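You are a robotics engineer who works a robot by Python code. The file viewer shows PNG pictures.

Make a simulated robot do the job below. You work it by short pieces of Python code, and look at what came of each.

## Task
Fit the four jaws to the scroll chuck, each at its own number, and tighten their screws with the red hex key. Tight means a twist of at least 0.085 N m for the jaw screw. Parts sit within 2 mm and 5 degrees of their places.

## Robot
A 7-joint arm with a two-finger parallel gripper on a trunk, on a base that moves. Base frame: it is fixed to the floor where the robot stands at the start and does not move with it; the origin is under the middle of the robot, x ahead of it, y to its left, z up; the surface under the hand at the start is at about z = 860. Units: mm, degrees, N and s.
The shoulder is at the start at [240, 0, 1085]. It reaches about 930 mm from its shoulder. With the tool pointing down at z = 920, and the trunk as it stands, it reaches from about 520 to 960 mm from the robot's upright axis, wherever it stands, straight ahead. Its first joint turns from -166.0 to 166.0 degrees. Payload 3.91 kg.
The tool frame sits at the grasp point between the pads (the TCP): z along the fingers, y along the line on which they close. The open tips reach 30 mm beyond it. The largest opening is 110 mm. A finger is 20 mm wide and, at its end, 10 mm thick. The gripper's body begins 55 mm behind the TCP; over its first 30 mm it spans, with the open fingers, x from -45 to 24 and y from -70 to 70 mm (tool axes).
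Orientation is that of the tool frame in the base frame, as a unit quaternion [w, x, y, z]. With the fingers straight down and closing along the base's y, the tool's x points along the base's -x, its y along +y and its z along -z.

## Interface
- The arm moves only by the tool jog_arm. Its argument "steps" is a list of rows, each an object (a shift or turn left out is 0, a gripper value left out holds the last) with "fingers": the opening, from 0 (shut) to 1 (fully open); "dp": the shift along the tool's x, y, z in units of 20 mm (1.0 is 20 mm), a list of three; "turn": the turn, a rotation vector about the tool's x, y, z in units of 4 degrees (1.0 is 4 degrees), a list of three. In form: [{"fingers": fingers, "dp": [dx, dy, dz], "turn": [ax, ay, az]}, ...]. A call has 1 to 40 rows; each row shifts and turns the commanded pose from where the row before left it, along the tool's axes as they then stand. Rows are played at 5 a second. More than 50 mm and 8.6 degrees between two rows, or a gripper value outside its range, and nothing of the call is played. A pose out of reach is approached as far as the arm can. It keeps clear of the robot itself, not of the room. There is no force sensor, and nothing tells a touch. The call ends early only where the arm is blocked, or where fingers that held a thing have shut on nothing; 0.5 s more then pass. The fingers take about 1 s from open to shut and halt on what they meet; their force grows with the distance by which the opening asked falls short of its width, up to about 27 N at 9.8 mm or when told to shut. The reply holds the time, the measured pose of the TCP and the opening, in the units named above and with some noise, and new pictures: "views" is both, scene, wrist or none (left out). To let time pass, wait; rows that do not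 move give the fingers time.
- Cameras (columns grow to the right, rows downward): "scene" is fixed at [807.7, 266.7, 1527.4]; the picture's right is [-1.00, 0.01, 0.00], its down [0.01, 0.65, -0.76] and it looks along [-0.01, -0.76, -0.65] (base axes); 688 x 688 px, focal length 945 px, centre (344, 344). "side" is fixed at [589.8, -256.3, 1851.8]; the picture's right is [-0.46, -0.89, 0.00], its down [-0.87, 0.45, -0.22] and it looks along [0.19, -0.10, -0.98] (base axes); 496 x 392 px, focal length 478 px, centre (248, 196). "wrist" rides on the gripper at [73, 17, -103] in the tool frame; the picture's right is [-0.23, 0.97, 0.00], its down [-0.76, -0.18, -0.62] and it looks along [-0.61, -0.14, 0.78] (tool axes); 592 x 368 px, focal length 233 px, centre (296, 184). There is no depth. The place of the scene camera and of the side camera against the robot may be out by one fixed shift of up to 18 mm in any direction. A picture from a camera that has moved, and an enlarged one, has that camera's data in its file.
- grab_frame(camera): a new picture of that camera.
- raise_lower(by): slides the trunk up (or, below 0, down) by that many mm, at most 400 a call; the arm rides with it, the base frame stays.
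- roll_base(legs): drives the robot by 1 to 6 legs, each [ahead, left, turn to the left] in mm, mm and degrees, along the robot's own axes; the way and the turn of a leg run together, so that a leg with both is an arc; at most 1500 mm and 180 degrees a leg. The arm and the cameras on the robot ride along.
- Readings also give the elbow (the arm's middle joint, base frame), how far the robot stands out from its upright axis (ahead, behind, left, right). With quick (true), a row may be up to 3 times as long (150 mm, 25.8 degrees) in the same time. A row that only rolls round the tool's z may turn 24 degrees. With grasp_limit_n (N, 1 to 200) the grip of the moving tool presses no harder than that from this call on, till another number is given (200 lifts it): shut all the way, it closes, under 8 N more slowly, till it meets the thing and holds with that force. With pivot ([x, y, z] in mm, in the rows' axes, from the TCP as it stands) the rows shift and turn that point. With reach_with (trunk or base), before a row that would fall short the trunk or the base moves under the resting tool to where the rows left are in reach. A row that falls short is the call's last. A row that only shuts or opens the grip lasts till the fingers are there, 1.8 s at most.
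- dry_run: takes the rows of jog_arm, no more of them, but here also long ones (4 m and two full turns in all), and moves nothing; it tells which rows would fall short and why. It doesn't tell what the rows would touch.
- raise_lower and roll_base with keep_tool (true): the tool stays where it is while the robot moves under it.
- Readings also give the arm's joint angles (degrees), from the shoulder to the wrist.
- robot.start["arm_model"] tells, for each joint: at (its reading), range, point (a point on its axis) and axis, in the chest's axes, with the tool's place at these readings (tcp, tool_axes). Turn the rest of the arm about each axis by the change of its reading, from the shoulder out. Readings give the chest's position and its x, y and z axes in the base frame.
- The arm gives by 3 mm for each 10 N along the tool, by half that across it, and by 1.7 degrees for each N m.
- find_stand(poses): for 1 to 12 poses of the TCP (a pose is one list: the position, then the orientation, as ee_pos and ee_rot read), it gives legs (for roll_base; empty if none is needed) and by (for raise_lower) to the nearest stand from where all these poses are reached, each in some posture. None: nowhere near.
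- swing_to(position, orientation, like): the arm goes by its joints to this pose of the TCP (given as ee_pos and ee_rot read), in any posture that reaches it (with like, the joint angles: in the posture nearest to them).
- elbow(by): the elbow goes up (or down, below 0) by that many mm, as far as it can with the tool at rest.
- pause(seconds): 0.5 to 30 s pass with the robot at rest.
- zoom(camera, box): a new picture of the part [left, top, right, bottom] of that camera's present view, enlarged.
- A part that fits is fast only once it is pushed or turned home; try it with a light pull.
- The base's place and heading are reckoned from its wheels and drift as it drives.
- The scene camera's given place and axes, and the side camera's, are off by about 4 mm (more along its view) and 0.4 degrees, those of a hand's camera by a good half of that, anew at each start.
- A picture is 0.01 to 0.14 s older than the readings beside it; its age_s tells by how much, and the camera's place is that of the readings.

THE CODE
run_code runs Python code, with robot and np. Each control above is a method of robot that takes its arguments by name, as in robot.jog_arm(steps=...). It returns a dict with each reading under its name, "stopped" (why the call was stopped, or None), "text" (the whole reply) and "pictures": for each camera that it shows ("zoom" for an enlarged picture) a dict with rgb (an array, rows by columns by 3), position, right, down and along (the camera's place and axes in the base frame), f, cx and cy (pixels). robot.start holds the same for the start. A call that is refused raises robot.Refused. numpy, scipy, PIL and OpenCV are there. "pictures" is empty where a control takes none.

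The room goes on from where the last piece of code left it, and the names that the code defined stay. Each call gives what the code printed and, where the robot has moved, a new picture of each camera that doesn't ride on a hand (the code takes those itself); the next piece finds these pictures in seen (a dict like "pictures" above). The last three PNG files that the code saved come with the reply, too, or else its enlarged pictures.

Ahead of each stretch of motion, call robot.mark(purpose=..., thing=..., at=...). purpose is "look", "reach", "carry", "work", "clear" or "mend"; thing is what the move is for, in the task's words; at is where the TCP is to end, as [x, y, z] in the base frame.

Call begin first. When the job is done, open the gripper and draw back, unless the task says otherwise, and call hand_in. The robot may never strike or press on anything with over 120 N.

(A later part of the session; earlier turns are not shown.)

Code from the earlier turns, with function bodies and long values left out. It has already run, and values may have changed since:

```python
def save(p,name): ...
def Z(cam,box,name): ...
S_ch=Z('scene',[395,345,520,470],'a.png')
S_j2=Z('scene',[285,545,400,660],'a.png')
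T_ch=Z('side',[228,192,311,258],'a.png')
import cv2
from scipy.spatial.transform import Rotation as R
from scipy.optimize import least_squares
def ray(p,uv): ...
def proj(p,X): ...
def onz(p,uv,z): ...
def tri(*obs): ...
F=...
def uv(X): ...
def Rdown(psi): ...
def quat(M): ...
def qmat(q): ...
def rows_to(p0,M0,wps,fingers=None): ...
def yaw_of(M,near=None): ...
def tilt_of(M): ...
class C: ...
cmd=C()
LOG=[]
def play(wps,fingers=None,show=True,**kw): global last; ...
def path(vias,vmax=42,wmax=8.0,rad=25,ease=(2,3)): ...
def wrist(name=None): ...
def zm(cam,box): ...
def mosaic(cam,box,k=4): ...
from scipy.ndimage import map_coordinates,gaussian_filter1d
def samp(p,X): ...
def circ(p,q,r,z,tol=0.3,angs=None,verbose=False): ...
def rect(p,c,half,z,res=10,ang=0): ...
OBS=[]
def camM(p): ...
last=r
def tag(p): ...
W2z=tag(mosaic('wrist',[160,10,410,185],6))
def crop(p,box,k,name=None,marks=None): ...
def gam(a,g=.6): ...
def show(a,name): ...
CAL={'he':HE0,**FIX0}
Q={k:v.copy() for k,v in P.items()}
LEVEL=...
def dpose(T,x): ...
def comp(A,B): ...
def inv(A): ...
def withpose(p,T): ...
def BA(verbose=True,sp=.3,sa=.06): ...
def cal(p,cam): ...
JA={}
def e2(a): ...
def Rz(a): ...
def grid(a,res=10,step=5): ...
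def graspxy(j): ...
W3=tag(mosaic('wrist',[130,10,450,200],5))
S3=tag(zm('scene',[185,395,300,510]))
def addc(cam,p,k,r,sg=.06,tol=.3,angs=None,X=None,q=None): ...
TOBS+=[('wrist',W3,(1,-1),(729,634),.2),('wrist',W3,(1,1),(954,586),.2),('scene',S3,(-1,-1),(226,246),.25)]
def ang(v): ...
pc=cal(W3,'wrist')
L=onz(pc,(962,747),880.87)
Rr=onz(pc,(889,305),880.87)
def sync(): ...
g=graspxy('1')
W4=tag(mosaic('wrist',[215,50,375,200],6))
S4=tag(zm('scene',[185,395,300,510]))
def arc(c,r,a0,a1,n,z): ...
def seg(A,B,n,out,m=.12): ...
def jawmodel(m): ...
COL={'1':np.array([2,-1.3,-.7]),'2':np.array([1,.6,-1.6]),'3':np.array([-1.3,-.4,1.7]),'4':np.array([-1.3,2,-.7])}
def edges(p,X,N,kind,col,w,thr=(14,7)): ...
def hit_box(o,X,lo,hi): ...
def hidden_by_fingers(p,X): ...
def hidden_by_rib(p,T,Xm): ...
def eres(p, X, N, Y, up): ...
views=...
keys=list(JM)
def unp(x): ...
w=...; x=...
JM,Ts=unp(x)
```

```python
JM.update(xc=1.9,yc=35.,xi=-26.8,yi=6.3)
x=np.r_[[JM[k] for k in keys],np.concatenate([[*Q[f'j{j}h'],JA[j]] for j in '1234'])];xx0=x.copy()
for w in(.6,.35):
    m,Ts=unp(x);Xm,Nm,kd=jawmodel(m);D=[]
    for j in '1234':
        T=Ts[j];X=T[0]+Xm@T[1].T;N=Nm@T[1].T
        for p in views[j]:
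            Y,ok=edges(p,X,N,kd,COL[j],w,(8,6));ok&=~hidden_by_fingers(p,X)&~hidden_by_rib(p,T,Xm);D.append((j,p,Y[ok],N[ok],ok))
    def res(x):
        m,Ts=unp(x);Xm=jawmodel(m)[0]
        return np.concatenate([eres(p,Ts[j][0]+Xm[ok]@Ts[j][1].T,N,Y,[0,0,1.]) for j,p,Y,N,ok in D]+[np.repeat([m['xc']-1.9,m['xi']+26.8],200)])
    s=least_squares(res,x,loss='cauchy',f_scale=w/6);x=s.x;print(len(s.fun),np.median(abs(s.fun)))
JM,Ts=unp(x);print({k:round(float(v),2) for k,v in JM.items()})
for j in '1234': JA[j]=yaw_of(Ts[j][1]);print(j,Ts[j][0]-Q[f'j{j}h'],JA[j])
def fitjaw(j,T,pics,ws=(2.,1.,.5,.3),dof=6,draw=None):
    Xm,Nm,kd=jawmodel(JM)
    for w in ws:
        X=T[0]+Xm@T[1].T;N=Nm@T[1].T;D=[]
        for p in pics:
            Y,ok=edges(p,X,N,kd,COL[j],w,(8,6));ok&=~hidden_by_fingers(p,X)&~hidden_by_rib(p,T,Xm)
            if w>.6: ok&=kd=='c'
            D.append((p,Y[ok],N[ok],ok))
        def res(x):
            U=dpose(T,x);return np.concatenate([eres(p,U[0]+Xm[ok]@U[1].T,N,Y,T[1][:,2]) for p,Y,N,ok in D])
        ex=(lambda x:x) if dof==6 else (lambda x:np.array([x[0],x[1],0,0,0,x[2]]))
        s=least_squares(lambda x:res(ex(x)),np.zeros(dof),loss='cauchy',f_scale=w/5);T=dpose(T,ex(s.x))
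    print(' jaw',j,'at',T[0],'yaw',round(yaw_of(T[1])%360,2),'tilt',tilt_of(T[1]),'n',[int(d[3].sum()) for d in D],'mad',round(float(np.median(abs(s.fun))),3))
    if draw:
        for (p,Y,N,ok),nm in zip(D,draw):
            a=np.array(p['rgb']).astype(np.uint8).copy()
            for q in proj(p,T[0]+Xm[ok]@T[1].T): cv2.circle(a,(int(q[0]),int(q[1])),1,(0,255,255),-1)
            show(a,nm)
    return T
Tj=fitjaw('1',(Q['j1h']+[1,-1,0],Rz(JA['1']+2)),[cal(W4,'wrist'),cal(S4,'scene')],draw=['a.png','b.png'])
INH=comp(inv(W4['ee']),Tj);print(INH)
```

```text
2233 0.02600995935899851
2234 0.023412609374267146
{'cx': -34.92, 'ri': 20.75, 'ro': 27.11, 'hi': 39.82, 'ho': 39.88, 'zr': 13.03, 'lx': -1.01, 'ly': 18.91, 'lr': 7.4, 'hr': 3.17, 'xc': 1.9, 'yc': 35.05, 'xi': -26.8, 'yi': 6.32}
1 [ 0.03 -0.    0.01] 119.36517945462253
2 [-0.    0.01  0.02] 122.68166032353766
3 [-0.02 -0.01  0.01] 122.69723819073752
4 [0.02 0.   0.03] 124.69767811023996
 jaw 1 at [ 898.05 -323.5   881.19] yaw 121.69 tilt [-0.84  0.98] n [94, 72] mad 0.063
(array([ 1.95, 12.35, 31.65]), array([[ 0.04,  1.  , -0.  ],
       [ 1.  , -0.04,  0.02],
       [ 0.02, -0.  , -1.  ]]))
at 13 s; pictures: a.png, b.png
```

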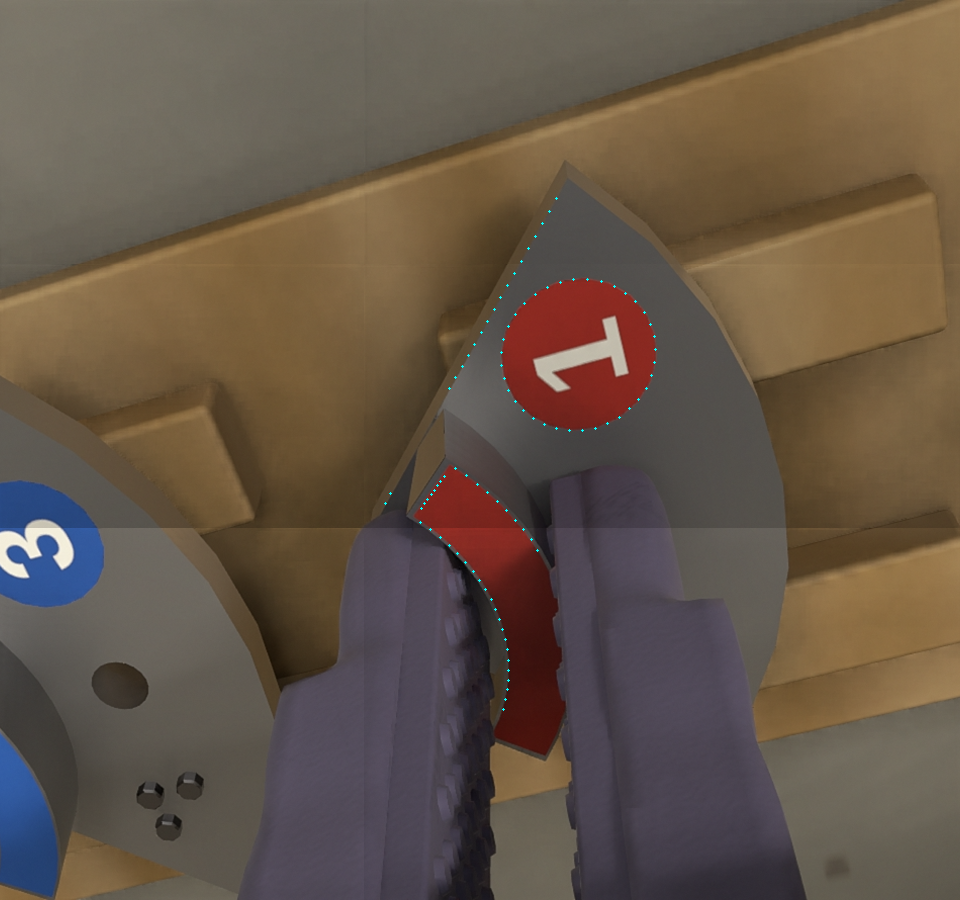

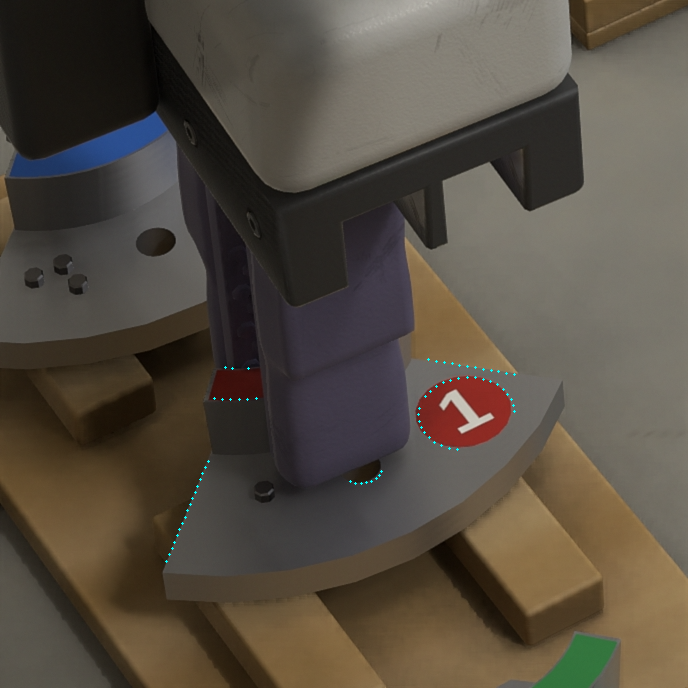

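```python
T0j=(np.array([898.05,-323.5,880.87]),Rz(121.7))
for p in(cal(W4,'wrist'),cal(S4,'scene')):
    fitjaw('1',T0j,[p],dof=3);fitjaw('1',T0j,[p],dof=6)
W4b=tag(mosaic('wrist',[110,40,500,210],5))
for j in '34': T=fitjaw(j,Ts[j],[cal(W4b,'wrist')],dof=3);print(T[0]-Ts[j][0])
fitjaw('3',Ts['3'],[cal(S4,'scene')],dof=3);
```

```text
jaw 1 at [ 897.94 -323.31  880.87] yaw 122.13 tilt [0. 0.] n [103] mad 0.032
 jaw 1 at [ 898.12 -323.17  880.36] yaw 122.37 tilt [ 0.12 -0.56] n [102] mad 0.013
 jaw 1 at [ 898.4  -323.95  880.87] yaw 122.43 tilt [0. 0.] n [92] mad 0.013
 jaw 1 at [ 898.32 -323.53  881.36] yaw 122.51 tilt [ 0.13 -0.38] n [92] mad 0.012
 jaw 3 at [ 933.23 -372.01  880.88] yaw 122.46 tilt [0. 0.] n [165] mad 0.035
[-0.8   0.64  0.  ]
 jaw 4 at [ 863.   -255.88  880.89] yaw 124.5 tilt [0. 0.] n [153] mad 0.033
[-0.3   0.07  0.  ]
 jaw 3 at [ 933.98 -372.62  880.88] yaw 122.7 tilt [0. 0.] n [63] mad 0.012
at 13 s; pictures: 095_zoom.png, 096_zoom.png, 097_zoom.png
```

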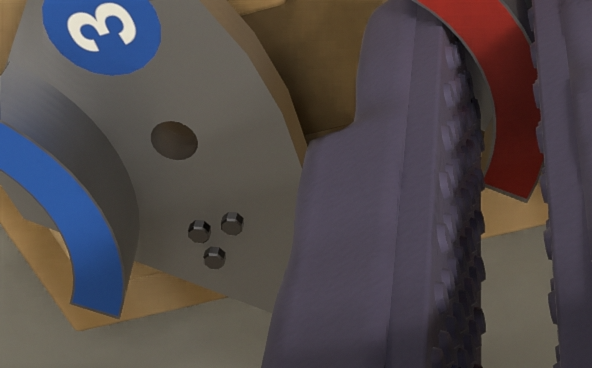

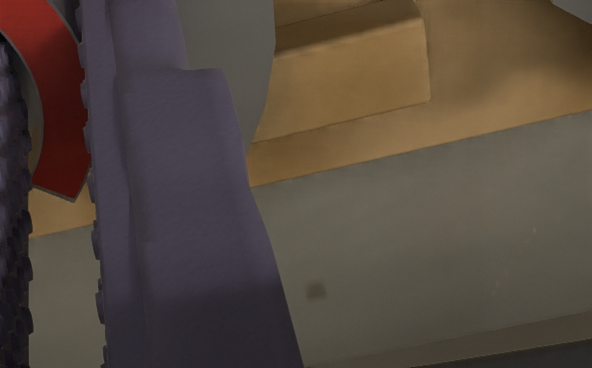

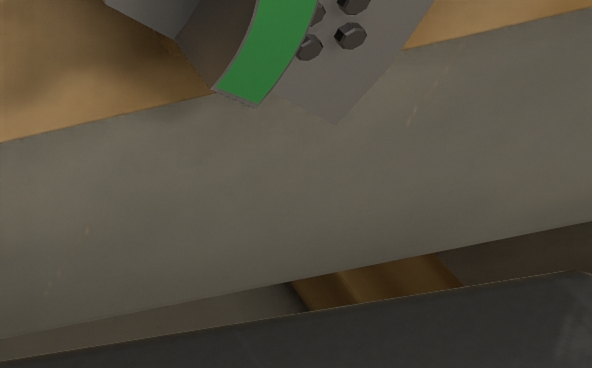

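```python
pc=cal(S_j2,'scene');Xc=onz(pc,(121,473),880.87);print('plate thickness',26/(proj(pc,Xc-[0,0,1])[1]-473))
for j in '34':
    addc('wrist',W4b,f'j{j}n',7.4,tol=.2)
addc('wrist',W4b,'j3h',3.17,tol=.4)
BA(False)
CC=np.mean([Q[f'd{i}'] for i in '1234'],0);CA=np.mean([ang(Q['h3']-Q['h1']),ang(Q['h4']-Q['h2'])-90])
PA={'1':CA+180,'2':CA+270,'3':CA,'4':CA+90}
for p in(cal(W2z,'wrist'),cal(S_ch,'scene'),cal(T_ch,'side')):
    q,rr=circ(p,proj(p,CC),50.2,CC[2],tol=.012);print('rim',rr,onz(p,q,CC[2])-CC)
Tj=fitjaw('1',T0j,[cal(W4,'wrist')]);INH=comp(inv(W4['ee']),Tj)
def seat(j,h=0): return (np.array([*Q[f'h{j}'][:2],CC[2]+5+h]),Rz(PA[j]))
E=comp(seat('1',6.5),inv(INH));psi=yaw_of(E[1],303);E0=seat('1',6.5)[0]-Rdown(psi)@INH[0];print(E[0],E0,psi,tilt_of(E[1]))
robot.mark(purpose='carry',thing='jaw 1',at=[float(E0[0]),float(E0[1]),float(E0[2]-6.5)])
c=cmd.p.copy()
w=path([(c[0],c[1],965,cmd.psi),(800,-350,996,cmd.psi+45),(E0[0],E0[1],996,psi),(*E0,psi)],rad=25);print(len(w))
play(w)
def look(box=(130,0,470,215),sbox=(392,335,522,465),k=5):
    Wp=tag(mosaic('wrist',box,k));Sp=tag(zm('scene',sbox));save(Wp,'a.png');save(Sp,'b.png');return Wp,Sp
W5,S5=look()
```

```text
plate thickness 6.097233650679176
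wrist j3n [552.47 504.96] r 7.39 off [-0.78  0.64]
wrist j4n [1699.14  216.08] r 7.38 off [-0.19  0.08]
wrist j3h [625.25 621.72] r 3.19 off [-0.81  0.56]
cost 18.6 scene [ 5.62 -6.06  9.31  0.37 -0.41 -0.44] side [-1.4  -7.18  8.77  0.06 -0.16 -0.29] 
he [-1.22 -3.55  2.87  0.08 -0.05 -0.06] [0.33 0.24 0.36 0.08 0.13 0.09] finger [-0.29  0.26 -0.  ]
  dE 7.7 [-0.07  0.04  0.08 -0.01 -0.01 -0.02]
  dE 9.2 [ 0.05 -0.01  0.02 -0.01 -0.01  0.04]
  dE 11.5 [-0.12  0.24 -0.56  0.04  0.02 -0.05]
  dE 13.4 [ 0.14 -0.27  0.39 -0.02 -0.01  0.04]
rim 50.22247281739826 [-0.05  0.03  0.  ]
rim 50.23177123070473 [-0.02  0.    0.  ]
rim 50.22675137156205 [-0.01 -0.    0.  ]
 jaw 1 at [ 898.03 -323.2   880.49] yaw 122.43 tilt [ 0.17 -0.52] n [102] mad 0.012
[ 682.01 -381.33  974.4 ] [ 682.32 -381.03  974.23] 299.6634429271993 [0.54 0.54]
16
t 17.0 cmd [ 682.32 -381.03  974.23] 299.66 meas [ 684.6 -381.7  973.1] 299.74 err [ 2.28 -0.67 -1.13] tilt [ 0.35 -0.07] open 8.9 q [-61.9, 106.2, 85.2, 117.6, 73.8, 86.6, -26.3] stopped None
at 17 s; pictures: scene, side, a.png, b.png
```

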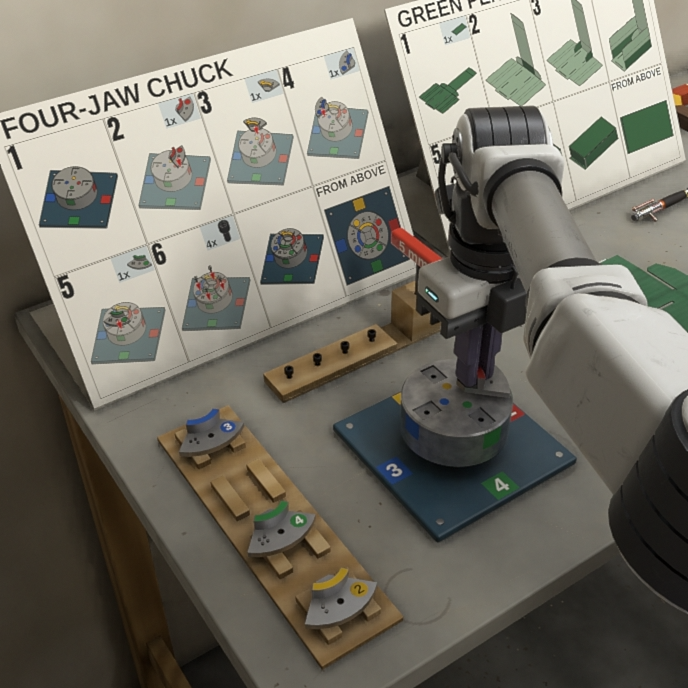

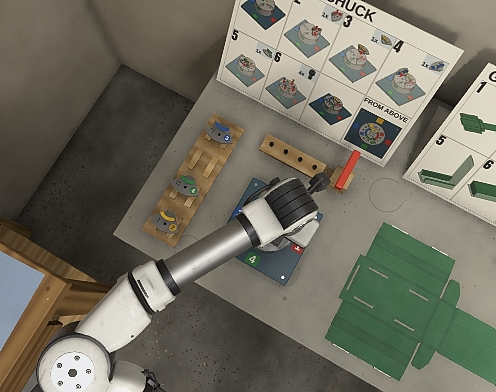

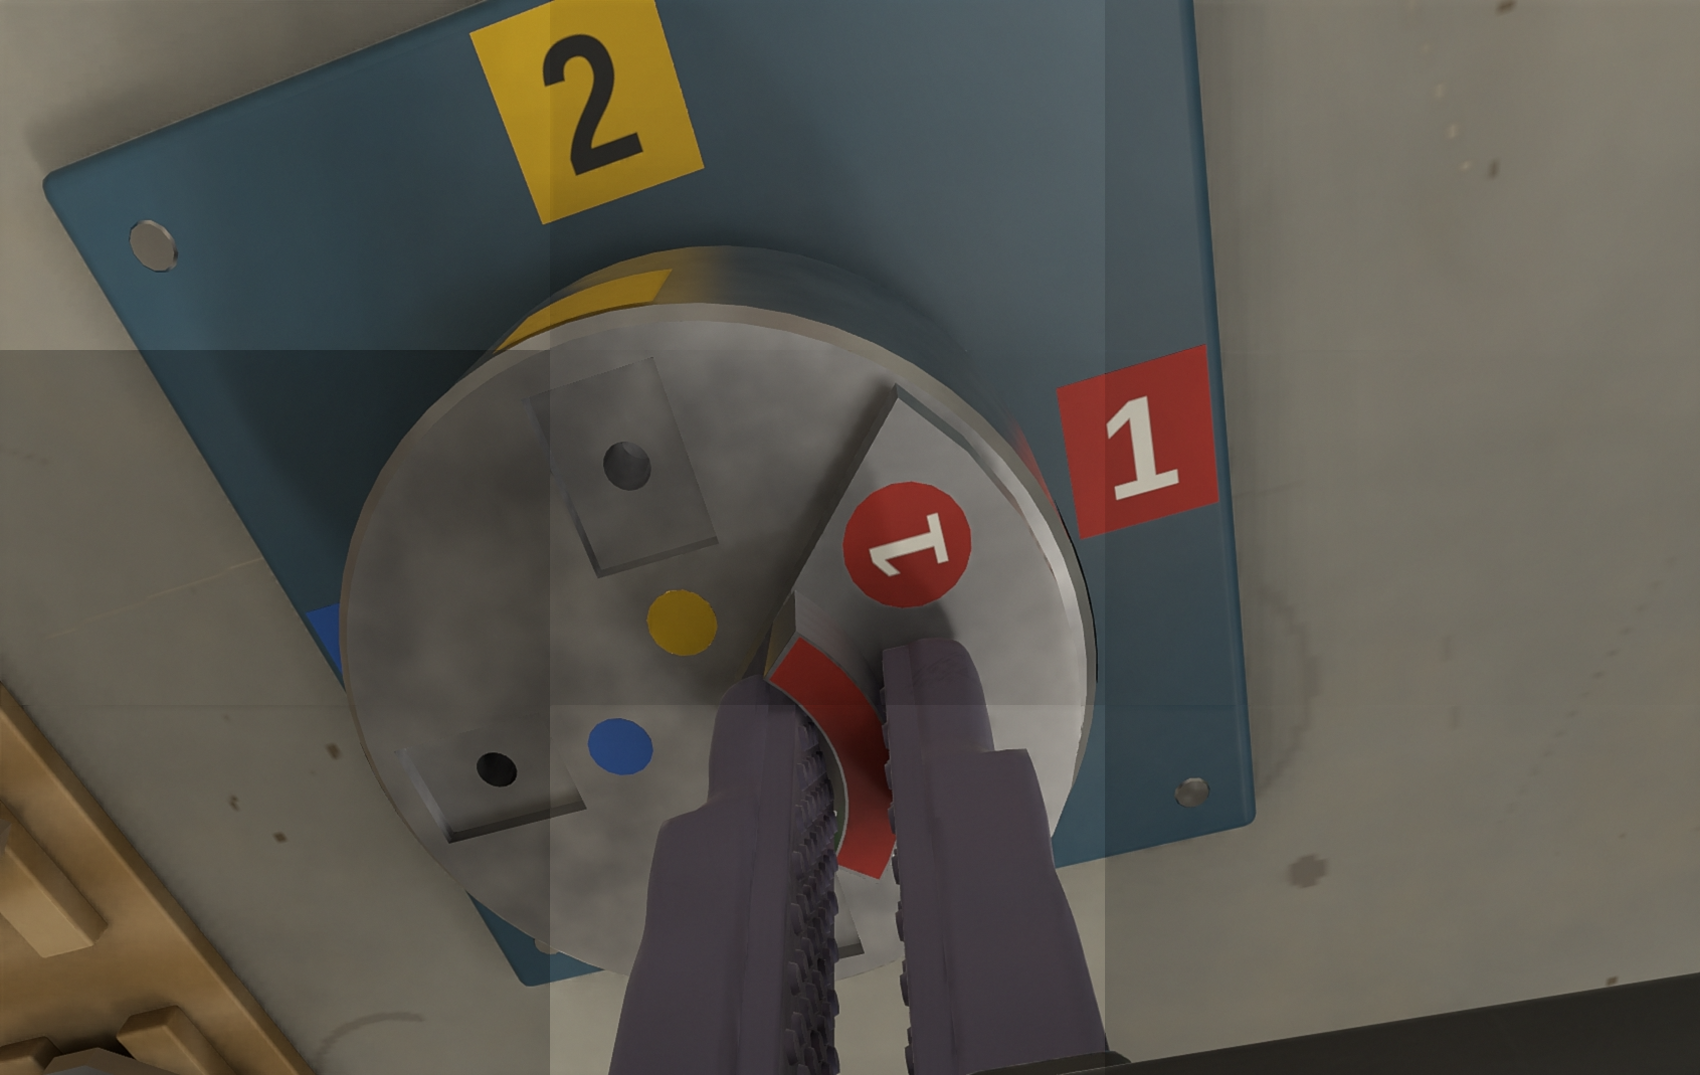

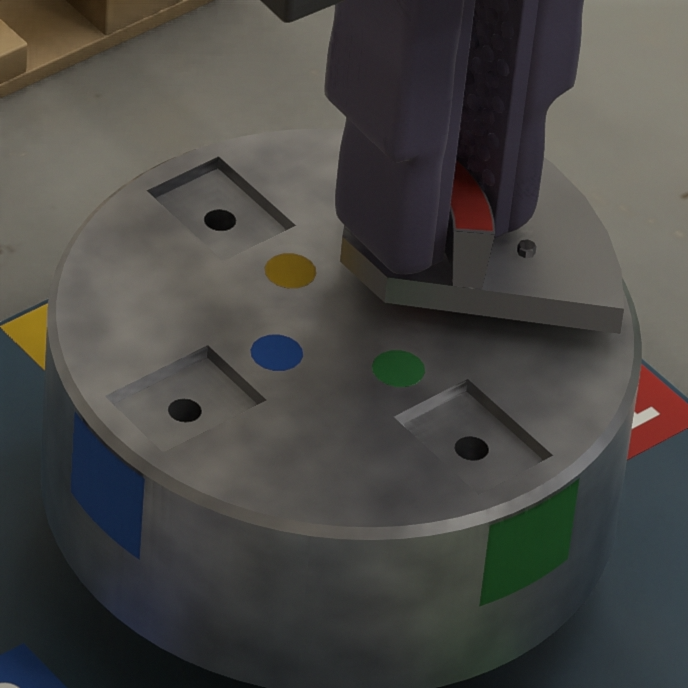

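```python
def seat(j,h=0): return (np.array([*Q[f'h{j}'][:2],CC[2]+6+h]),Rz(PA[j]))
Sb=tag(mosaic('scene',[330,340,580,545],4))
pc=cal(W5,'wrist')
print([Rz(CA).T@(onz(pc,q,872)-CC) for q in[(1057,389),(1207,345),(1219,502),(1080,539),(154,245),(1192,793)]])
CM=dict(rd=14.93,dr=4.53,rim=50.22,l0=60.,l1=84.,lw=12.,lz=-58.,pa=11.15,pb=8.2)
def chuckmodel(m):
    E=[]
    for j,a in(('1',180),('2',270),('3',0),('4',90)):
        M=Rz(a);L=[(*arc((m['rd'],0),m['dr'],0,345,24,0),'c'),(*arc((34.8,0),2.9,0,345,24,-3),'g'),(*arc((0,0),m['rim'],-44,44,30,0),'g')]
        for A,B,o in(((m['l0'],-m['lw']),(m['l0'],m['lw']),(-1,0,0)),((m['l1'],-m['lw']),(m['l1'],m['lw']),(1,0,0)),((m['l0'],m['lw']),(m['l1'],m['lw']),(0,1,0)),((m['l0'],-m['lw']),(m['l1'],-m['lw']),(0,-1,0))):
            L.append((*seg((*A,m['lz']),(*B,m['lz']),10,o),'c'))
        for X,N,k in L: E.append((X@M.T,N@M.T,k,j))
    return np.vstack([e[0] for e in E]),np.vstack([e[1] for e in E]),np.concatenate([[e[2]]*len(e[0]) for e in E]),np.concatenate([[e[3]]*len(e[0]) for e in E])
X,e=tri((cal(W5,'wrist'),(1080,539)),(cal(T_ch,'side'),(374,339)));print(Rz(CA).T@(X-CC),e)
X,e=tri((cal(W2z,'wrist'),(714*1.5+1.5,134*1.5+1.5)),(cal(T_ch,'side'),(194,385)));print(Rz(CA).T@(X-CC),e)
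save(Sb,'a.png')
```

```text
[array([-58.39, -13.42, -58.38]), array([-82.25, -13.35, -58.38]), array([-82.12,  12.32, -58.38]), array([-58.27,  12.16, -58.38]), array([ 69.84, -71.68, -58.38]), array([-72.22,  70.48, -58.38])]
[-58.45  12.84 -60.03] [0.02, 0.02]
[-12.    57.81 -62.63] [0.58, 0.58]
at 17 s; pictures: a.png
```

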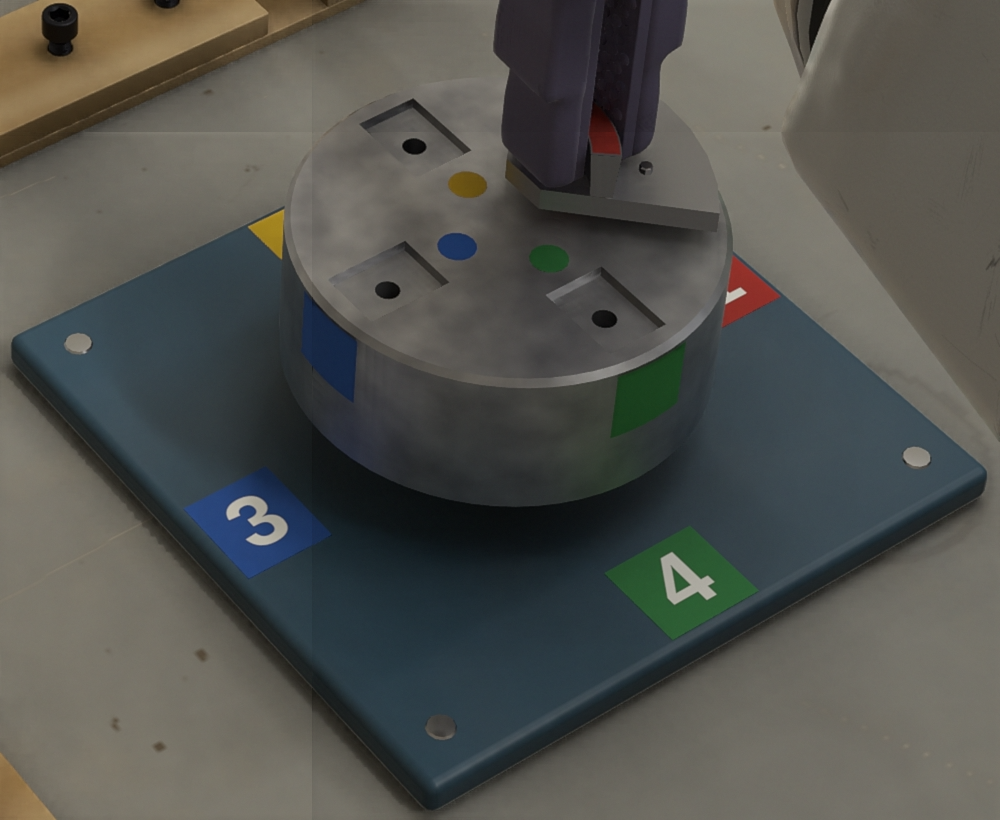

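```python
CM.update(l0=58.4,l1=82.5,lw=12.9,lz=-60.2)
def TC(): return (CC,Rz(CA))
def cedges(p,m,w,mask=None):
    Xm,Nm,kd,jj=chuckmodel(m);T=TC();X=T[0]+Xm@T[1].T;N=Nm@T[1].T;Y=X.copy();ok=np.zeros(len(X),bool)
    for j in '1234':
        i=jj==j;Y[i],ok[i]=edges(p,X[i],N[i],kd[i],COL[j],w,(6,5))
    ok&=~hidden_by_fingers(p,X)
    o=T[1].T@(p['position']-T[0])
    for z in(-40,-20,0,8):
        Yz=Xm+(o-Xm)*((z-Xm[:,2])/(o[2]-Xm[:,2]))[:,None];ok&=~((Xm[:,2]<-10)&(np.hypot(Yz[:,0],Yz[:,1])<54))
    for Tj in (mask or []):
        o=Tj[1].T@(p['position']-Tj[0]);Xj=(X-Tj[0])@Tj[1]
        for z in(-6,0):
            Yz=Xj+(o-Xj)*((z-Xj[:,2])/(o[2]-Xj[:,2]))[:,None];ok&=~((np.hypot(Yz[:,0]+34.9,Yz[:,1])<52.5)&(abs(Yz[:,1])<Yz[:,0]+36))
    return X,N,Y,ok
ck=['rd','dr','rim','l0','l1','lw','lz'];pics=[cal(W2z,'wrist'),cal(S_ch,'scene'),cal(T_ch,'side'),cal(Sb,'scene')]
for w in(1,.4):
    D=[(p,*cedges(p,CM,w)) for p in pics]
    def res(x):
        X=CC+chuckmodel({**CM,**dict(zip(ck,x))})[0]@Rz(CA).T
        return np.concatenate([eres(p,X[ok],N[ok],Y[ok],[0,0,1.]) for p,_,N,Y,ok in D])
    s=least_squares(res,[CM[k] for k in ck],loss='cauchy',f_scale=w/5);CM.update(zip(ck,s.x));print(s.x,np.median(abs(s.fun)))
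PLACED={}
def locate(Wp,held=None,ws=(1.5,.7,.35),verbose=True):
    """true tool pose from the chuck's edges (and fitted jaws) in a wrist picture"""
    E=Wp['ee']
    for w in ws:
        p=withpose(Wp,comp(E,CAL['he']));p['ee']=E
        X,N,Y,ok=cedges(p,CM,w,list(PLACED.values())+([comp(E,held)] if held else []));X,N,Y=X[ok],N[ok],Y[ok]
        Xm,Nm,kd=jawmodel(JM)
        for j,T in PLACED.items():
            Xj=T[0]+Xm@T[1].T;Nj=Nm@T[1].T;Yj,o=edges(p,Xj,Nj,kd,COL[j],w,(8,6));o&=~hidden_by_fingers(p,Xj)&~hidden_by_rib(p,T,Xm)&(kd=='c')
            X,N,Y=np.vstack([X,Xj[o]]),np.vstack([N,Nj[o]]),np.vstack([Y,Yj[o]])
        n=np.cross(Y-p['position'],np.cross([0,0,1.],N));n=(n/np.linalg.norm(n,axis=1)[:,None])@camM(p)
        def res(x):
            T=comp(dpose(Wp['ee'],x),CAL['he']);return np.r_[(((X-T[0])@T[1])*n).sum(1),x[:3]*.05,x[3:]*.3]
        s=least_squares(res,np.r_[E[0]-Wp['ee'][0],R.from_matrix(E[1]@Wp['ee'][1].T).as_rotvec(degrees=True)],loss='cauchy',f_scale=w/5);E=dpose(Wp['ee'],s.x)
    if verbose: print(' locate: n',len(X),'mad',round(float(np.median(abs(s.fun))),3),'true-read',s.x)
    p=withpose(Wp,comp(E,CAL['he']));p['ee']=E;p['read']=Wp['ee'];LOCS.append((Wp['t'],Wp['ee'],E));return p
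LOCS=[]
def jawoff(j,Wp,Sp):
    global INH
    p=locate(Wp,INH);T=comp(p['ee'],INH);T1=fitjaw(j,T,[p],ws=(1.5,.7,.35));T2=fitjaw(j,T1,[p,cal(Sp,'scene')],ws=(.6,.3))
    new=comp(inv(p['ee']),T2);print(' in hand',new[0],'was',INH[0],'turned',R.from_matrix(new[1]@INH[1].T).as_rotvec(degrees=True));INH=new
    d=T2[0]-T2[1][:,2]*8+[0,0,8]-seat(j)[0];da=(yaw_of(T2[1])-PA[j]+180)%360-180
    print(' OFFSET from seat',d,'yaw',round(da,2),'tilt',tilt_of(T2[1]));return T2,d,da
Tj,d,da=jawoff('1',W5,S5)
```

```text
[ 14.92   4.51  50.25  57.69  81.74  13.01 -59.65] 0.039913873588464585
[ 14.92   4.51  50.23  57.63  81.68  13.02 -59.57] 0.03578818927657246
 locate: n 227 mad 0.019 true-read [ 0.65  0.68  0.3  -0.14 -0.   -0.09]
 jaw 1 at [ 675.44 -388.95  940.92] yaw 212.69 tilt [0.01 0.65] n [102] mad 0.013
 jaw 1 at [ 675.46 -389.03  941.1 ] yaw 212.66 tilt [0.01 0.62] n [102, 42] mad 0.016
 in hand [ 1.91 12.58 32.27] was [ 1.82 12.63 32.35] turned [ 0.22 -0.03  0.09]
 OFFSET from seat [ 3.21 -0.26  4.72] yaw -0.11 tilt [0.01 0.62]
at 17 s; pictures: none, as the robot has not moved
```

```python
def nudge(d,rot=(0,0,0),about=None,n=2,fingers=None,**kw):
    """shift the commanded pose by d and turn it (deg, base axes) about a point given relative to the TCP"""
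    a=np.zeros(3) if about is None else np.array(about,float);w=[]
    for t in np.arange(1,n+1)/n:
        M=R.from_rotvec(np.array(rot,float)*t,degrees=True).as_matrix();w.append((cmd.p+np.array(d,float)*t+a-M@a,cmd.psi+rot[2]*t,M@cmd.M))
    return play(w,fingers,**kw)
def alignjaw(Tj,d,da,dz,n=2,lev=1):
    tl=tilt_of(Tj[1])*lev
    return nudge([-d[0],-d[1],dz],(tl[1],-tl[0],-da),about=cmd.M@INH[0]-[0,0,8],n=n)
alignjaw(Tj,d,da,-.7)
W6,S6=look();Tj,d,da=jawoff('1',W6,S6)
import os
os.remove('a.png')
```

```text
t 17.7 cmd [ 679.09 -381.19  973.62] 299.77 meas [ 682.9 -384.1  973.1] 299.59 err [ 3.81 -2.91 -0.52] tilt [0.39 0.44] open 8.9 q [-61.5, 106.4, 85.4, 117.9, 73.7, 86.8, -26.8] stopped None
 locate: n 230 mad 0.02 true-read [-0.18  2.52 -0.21 -0.12 -0.01  0.04]
 jaw 1 at [ 672.93 -389.19  940.32] yaw 212.66 tilt [-0.07  0.07] n [104] mad 0.016
 jaw 1 at [ 672.97 -389.23  940.4 ] yaw 212.58 tilt [-0.09  0.15] n [104, 49] mad 0.015
 in hand [ 1.88 12.55 32.38] was [ 1.91 12.58 32.27] turned [0.02 0.09 0.05]
 OFFSET from seat [ 0.73 -0.39  4.02] yaw -0.19 tilt [-0.09  0.15]
at 18 s; pictures: scene, side, b.png
```

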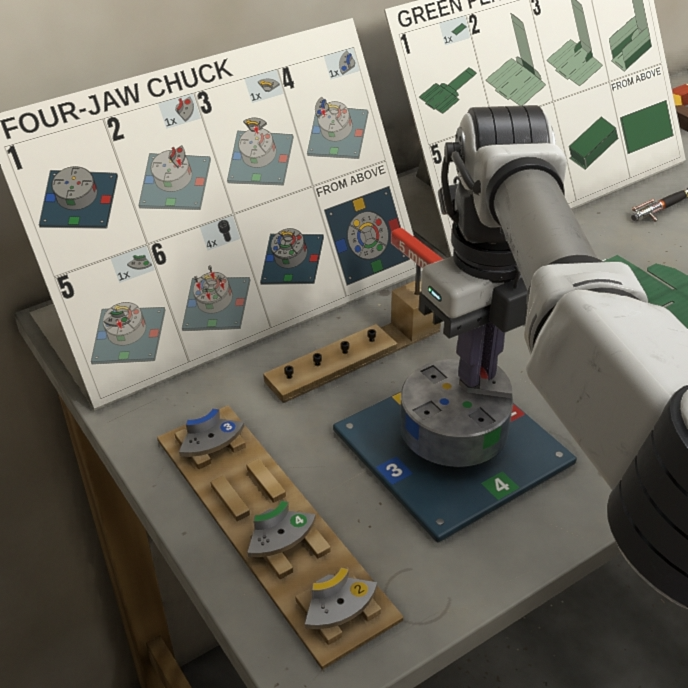

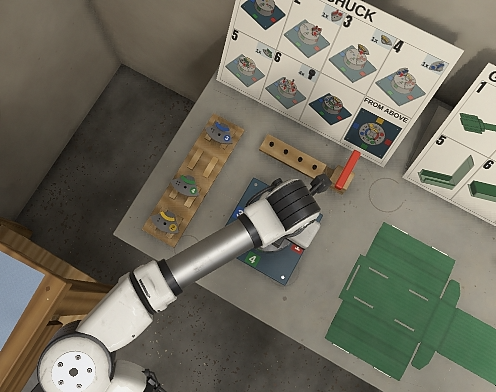

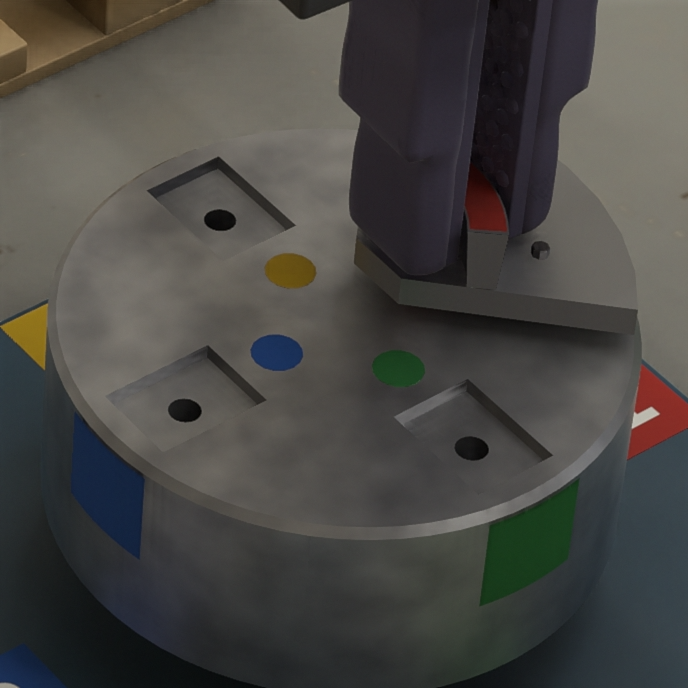

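```python
def look(box=(130,0,470,215),sbox=(392,335,522,465),k=5,sv='b'):
    Wp=tag(mosaic('wrist',box,k));Sp=tag(zm('scene',sbox))
    if 'a' in sv: save(Wp,'a.png')
    if 'b' in sv: save(Sp,'b.png')
    if not sv: show(np.zeros((8,8,3),np.uint8),'n.png')
    return Wp,Sp
p=cmd.p.copy();M=Rz(.15)@cmd.M;ps=cmd.psi+.15
play([(p+[-.6,.33,-.3],ps,M),(p+[-.6,.33,-1],ps,M),(p+[-.6,.33,-2],ps,M)])
W7,S7=look(sv='');Tj,d,da=jawoff('1',W7,S7)
```

```text
t 18.5 cmd [ 678.49 -380.86  971.62] 299.92 meas [ 681.3 -382.2  971.5] 300.26 err [ 2.81 -1.34 -0.12] tilt [0.54 0.48] open 8.9 q [-61.5, 106.4, 85.5, 118.1, 73.8, 86.6, -27.6] stopped None
 locate: n 231 mad 0.024 true-read [ 0.15  0.38 -0.11 -0.17  0.18 -0.1 ]
 jaw 1 at [ 671.72 -389.52  938.8 ] yaw 213.17 tilt [-0.07  0.1 ] n [104] mad 0.017
 jaw 1 at [ 671.77 -389.63  939.13] yaw 213.1 tilt [-0.02  0.01] n [104, 41] mad 0.023
 in hand [ 1.95 12.56 32.16] was [ 1.88 12.55 32.38] turned [ 0.04 -0.14  0.01]
 OFFSET from seat [-0.48 -0.78  2.75] yaw 0.34 tilt [-0.02  0.01]
at 19 s; pictures: scene, side, n.png
```

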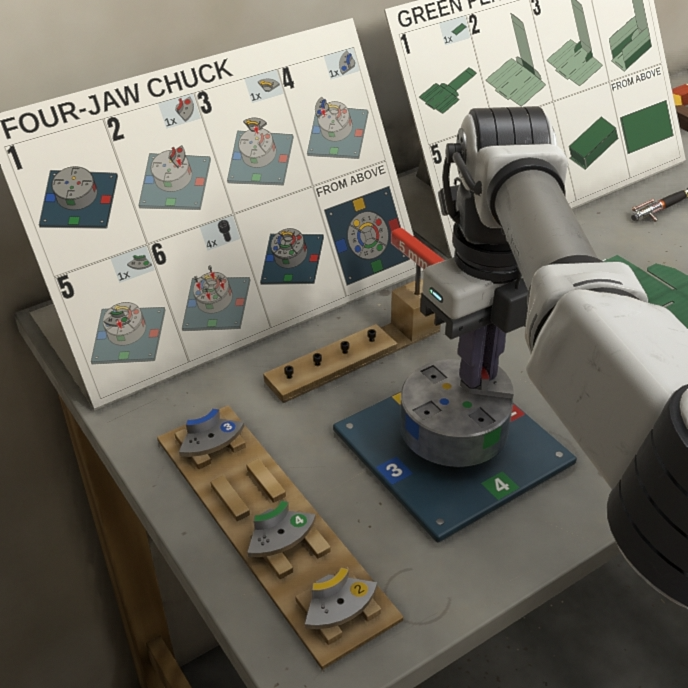

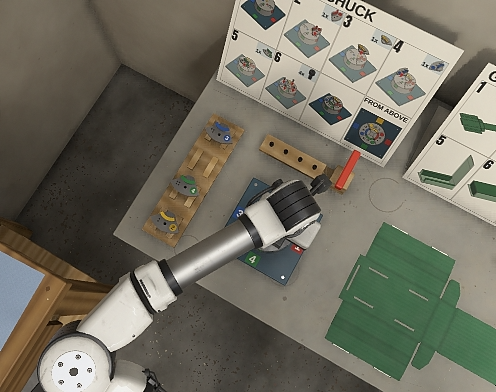

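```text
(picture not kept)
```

```python
W7,S7=look(sv='');Tj,d,da=jawoff('1',W7,S7)
```

```text
locate: n 230 mad 0.022 true-read [ 0.14  0.38 -0.11 -0.17  0.17 -0.11]
 jaw 1 at [ 671.7  -389.53  938.82] yaw 213.21 tilt [0.   0.08] n [104] mad 0.016
 jaw 1 at [ 671.76 -389.66  939.14] yaw 213.1 tilt [-0.03  0.08] n [104, 41] mad 0.022
 in hand [ 1.97 12.57 32.15] was [ 1.95 12.56 32.16] turned [-0.04  0.06 -0.01]
 OFFSET from seat [-0.48 -0.82  2.76] yaw 0.34 tilt [-0.03  0.08]
at 19 s; pictures: n.png
```

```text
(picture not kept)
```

```python
p=cmd.p.copy();M=Rz(-.2)@cmd.M;ps=cmd.psi-.2
play([(p+[.5,.8,0],ps,M),(p+[.5,.8,-.3],ps,M),(p+[.5,.8,-1.3],ps,M)])
W7,S7=look(sv='');Tj,d,da=jawoff('1',W7,S7)
```

```text
t 19.3 cmd [ 678.99 -380.06  970.32] 299.72 meas [ 681.5 -381.9  971. ] 300.16 err [ 2.51 -1.84  0.68] tilt [0.44 0.54] open 8.9 q [-61.5, 106.4, 85.6, 118.1, 73.9, 86.6, -27.4] stopped None
 locate: n 227 mad 0.02 true-read [ 0.02  0.79 -0.17 -0.18  0.04 -0.04]
 jaw 1 at [ 671.79 -388.79  938.25] yaw 213.16 tilt [-0.01  0.08] n [103] mad 0.016
 jaw 1 at [ 671.81 -388.85  938.34] yaw 213.18 tilt [-0.18  0.14] n [102, 44] mad 0.022
 in hand [ 1.88 12.58 32.37] was [ 1.97 12.57 32.15] turned [ 0.05  0.15 -0.11]
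 OFFSET from seat [-0.42 -0.01  1.96] yaw 0.41 tilt [-0.18  0.14]
at 19 s; pictures: scene, side, n.png
```

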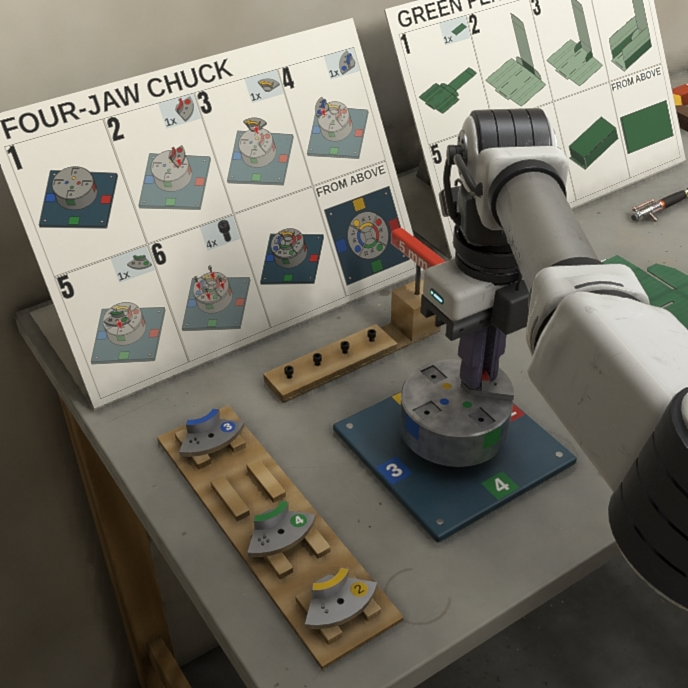

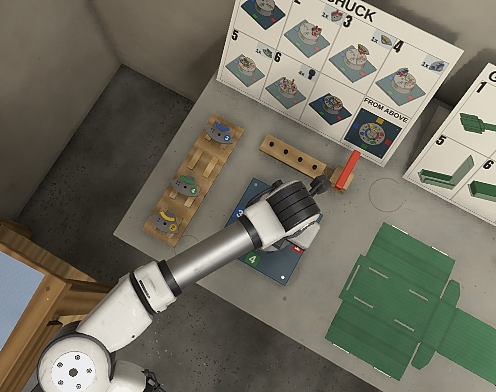

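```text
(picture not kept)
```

```python
robot.mark(purpose='work',thing='jaw 1',at=[681.8,-381.2,968.8])
nudge([.3,0,-4.5],(0,0,-.2),n=3)
W7,S7=look(sv='b');Tj,d,da=jawoff('1',W7,S7)
```

```text
t 20.0 cmd [ 679.29 -380.06  965.82] 299.52 meas [ 681.9 -381.7  968.1] 299.59 err [ 2.61 -1.64  2.28] tilt [0.45 0.54] open 8.9 q [-61.4, 106.2, 85.9, 118.1, 74.2, 86.5, -26.9] stopped None
 locate: n 231 mad 0.022 true-read [-0.24  0.46  0.73 -0.11  0.05 -0.05]
 jaw 1 at [ 671.83 -388.81  936.32] yaw 212.75 tilt [0.22 0.01] n [102] mad 0.014
 jaw 1 at [ 671.86 -388.81  936.34] yaw 212.67 tilt [ 0.06 -0.03] n [102, 40] mad 0.015
 in hand [ 1.85 12.58 32.36] was [ 1.88 12.58 32.37] turned [-0.16 -0.2  -0.07]
 OFFSET from seat [-0.4   0.05 -0.04] yaw -0.1 tilt [ 0.06 -0.03]
at 20 s; pictures: scene, side, b.png
```

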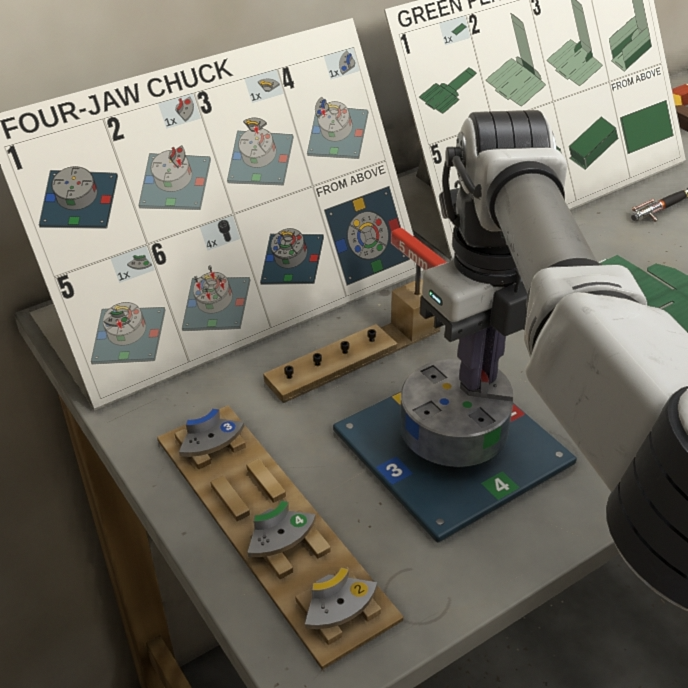

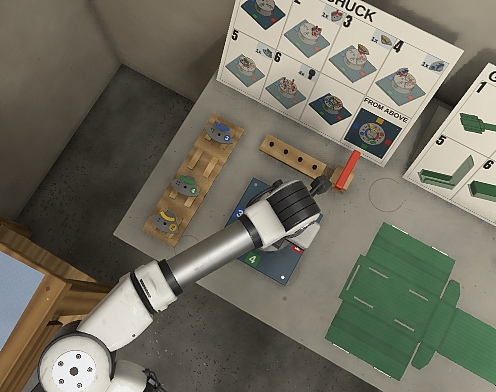

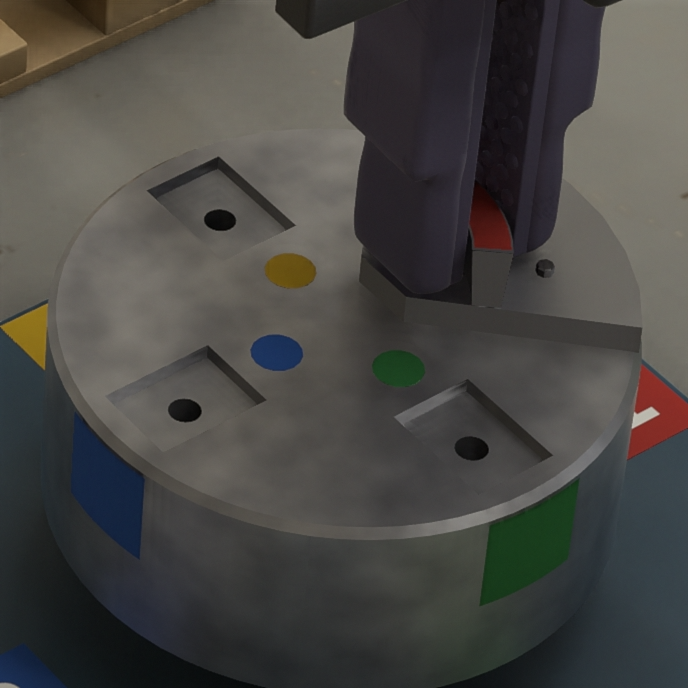

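```python
def rebase(dp,rot):
    cmd.p=cmd.p+np.array(dp,float);cmd.M=R.from_rotvec(rot,degrees=True).as_matrix()@cmd.M;cmd.psi+=rot[2]
for t,Er,Et in LOCS:
    l=[x for x in LOG if x[0]==t][0];print(t,Et[0]-l[1],tilt_of(Et[1]),round(yaw_of(Et[1],l[2])-l[2],2))
rebase([2.9,-.6,-.3],[-.2,-.33,.05]);print(tilt_of(cmd.M))
robot.mark(purpose='clear',thing='jaw 1',at=[682,-381,995])
nudge([.35,0,2.4],n=1)
nudge([0,0,0],n=1,fingers=24/110)
g=graspxy('2')
robot.mark(purpose='reach',thing='jaw 2',at=[float(g[0]),float(g[1]),912.8])
c=cmd.p.copy();ps=JA['2']+90
w=path([(c[0],c[1],1010,cmd.psi),(g[0],g[1],990,ps+4),(g[0],g[1],932,ps)],rad=22);print(len(w))
play(w)
W8,S8=look(sbox=(285,545,400,660),sv='b')
T=fitjaw('2',(Q['j2h'],Rz(JA['2'])),[cal(W8,'wrist')]);rel=comp(inv(W8['ee']),T)
Et=comp((Q['j2h'],Rz(JA['2'])),inv(rel));print('true tcp',Et[0],Et[0]-cmd.p,tilt_of(Et[1]),yaw_of(Et[1],ps))
```

```text
17.0 [ 2.93  0.01 -0.83] [ 0.36 -0.22] -0.01
17.7 [ 3.63 -0.39 -0.73] [0.4  0.32] -0.15
18.5 [ 2.96 -0.96 -0.23] [0.36 0.31] 0.23
18.5 [ 2.95 -0.96 -0.22] [0.37 0.31] 0.23
19.3 [ 2.53 -1.06  0.52] [0.4  0.36] 0.4
20.0 [ 2.38 -1.18  3.01] [0.4  0.43] 0.02
[0.34 0.42]
t 20.5 cmd [ 682.54 -380.66  967.92] 299.57 meas [ 681.9 -381.7  968.1] 299.59 err [-0.64 -1.04  0.18] tilt [0.4  0.69] open 8.9 q [-61.5, 106.3, 85.8, 118.2, 74.2, 86.5, -27.0] stopped None
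t 21.3 cmd [ 682.54 -380.66  967.92] 299.57 meas [ 681.3 -382.4  967.2] 299.74 err [-1.24 -1.74 -0.72] tilt [0.44 0.54] open 24.1 q [-61.5, 106.1, 86.0, 118.3, 74.4, 86.3, -27.0] stopped None
16
t 25.0 cmd [ 819.31 -194.51  932.  ] 212.68 meas [ 818.6 -195.6  930.8] 212.88 err [-0.71 -1.09 -1.2 ] tilt [0.08 0.14] open 24.1 q [-79.1, 92.3, 84.5, 102.3, 86.8, 94.9, 93.2] stopped None
 jaw 2 at [ 812.35 -183.25  879.83] yaw 122.9 tilt [-0.13 -0.02] n [153] mad 0.013
true tcp [ 819.01 -196.56  931.55] [-0.3  -2.05 -0.45] [-0.05  0.13] 212.66260557037924
at 25 s; pictures: scene, side, b.png
```

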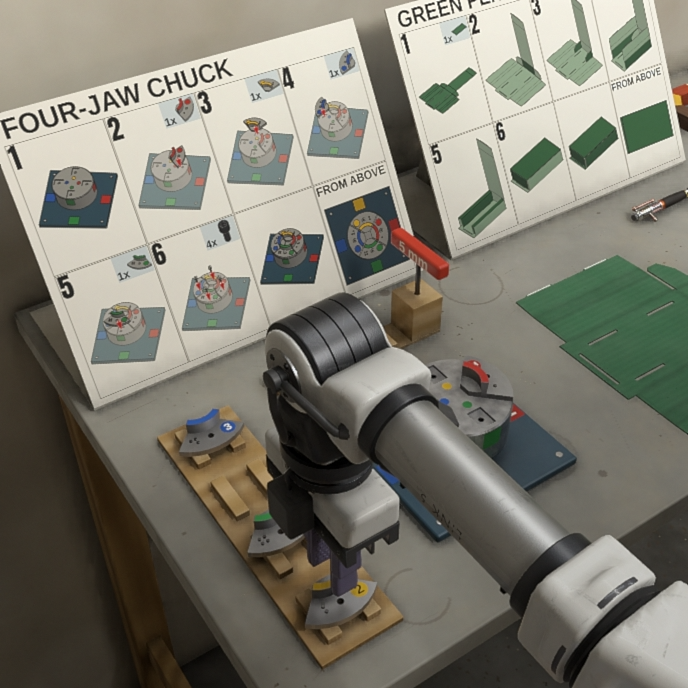

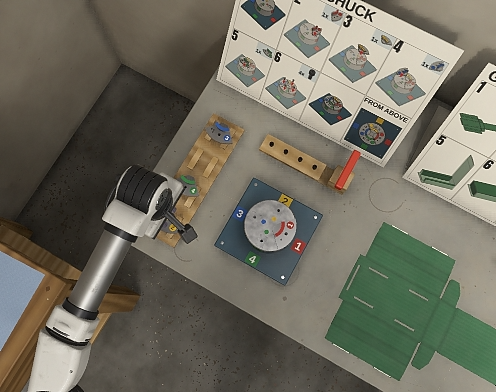

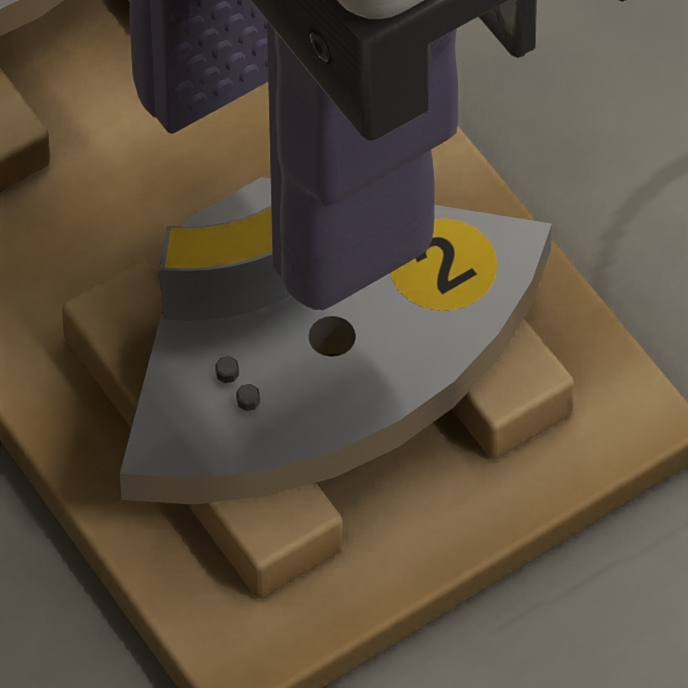

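```python
GR=-12.55
def pickjaw(j,Et,flip=False,sbox=None):
    global INH
    g=graspxy(j);d=np.array([g[0],g[1],913.0])-Et[0];c=cmd.p+d
    w=path([(*c,cmd.psi)],vmax=12,ease=(1,2));play(w+[w[-1]],fingers=[None]*len(w)+[0])
    Wp,Sp=look(box=(215,50,375,200),sbox=sbox,k=6,sv='b')
    T=(Q[f'j{j}h'],Rz(JA[j]));fitjaw(j,T,[cal(Sp,'scene')],dof=3)
    Tj=fitjaw(j,T,[cal(Wp,'wrist')],ws=(3,2,1,.5,.3));INH=comp(inv(Wp['ee']),Tj);print(INH[0],yaw_of(INH[1]))
pickjaw('2',Et,sbox=(285,545,400,660))
Tt=zm('side',[228,192,311,258]);PLACED['1']=fitjaw('1',seat('1'),[cal(Tt,'side'),cal(zm('scene',(392,335,522,465)),'scene')]);print(PLACED['1'][0]-seat('1')[0])
```

```text
t 26.7 cmd [ 819.77 -192.72  913.45] 212.68 meas [ 818.4 -194.8  912. ] 212.99 err [-1.37 -2.08 -1.45] tilt [0. 0.] open 9.0 q [-79.5, 91.0, 86.2, 102.8, 88.3, 93.5, 93.1] stopped None
 jaw 2 at [ 812.73 -183.67  880.59] yaw 119.59 tilt [0. 0.] n [82] mad 0.013
 jaw 2 at [ 813.08 -183.39  879.76] yaw 119.86 tilt [-0.02 -0.02] n [97] mad 0.014
[-1.75 12.47 32.24] 93.1358952857792
 jaw 1 at [ 671.87 -388.83  936.35] yaw 212.59 tilt [ 0.04 -0.01] n [173, 123] mad 0.015
[-0.38  0.03 -0.03]
at 27 s; pictures: scene, side, b.png
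```

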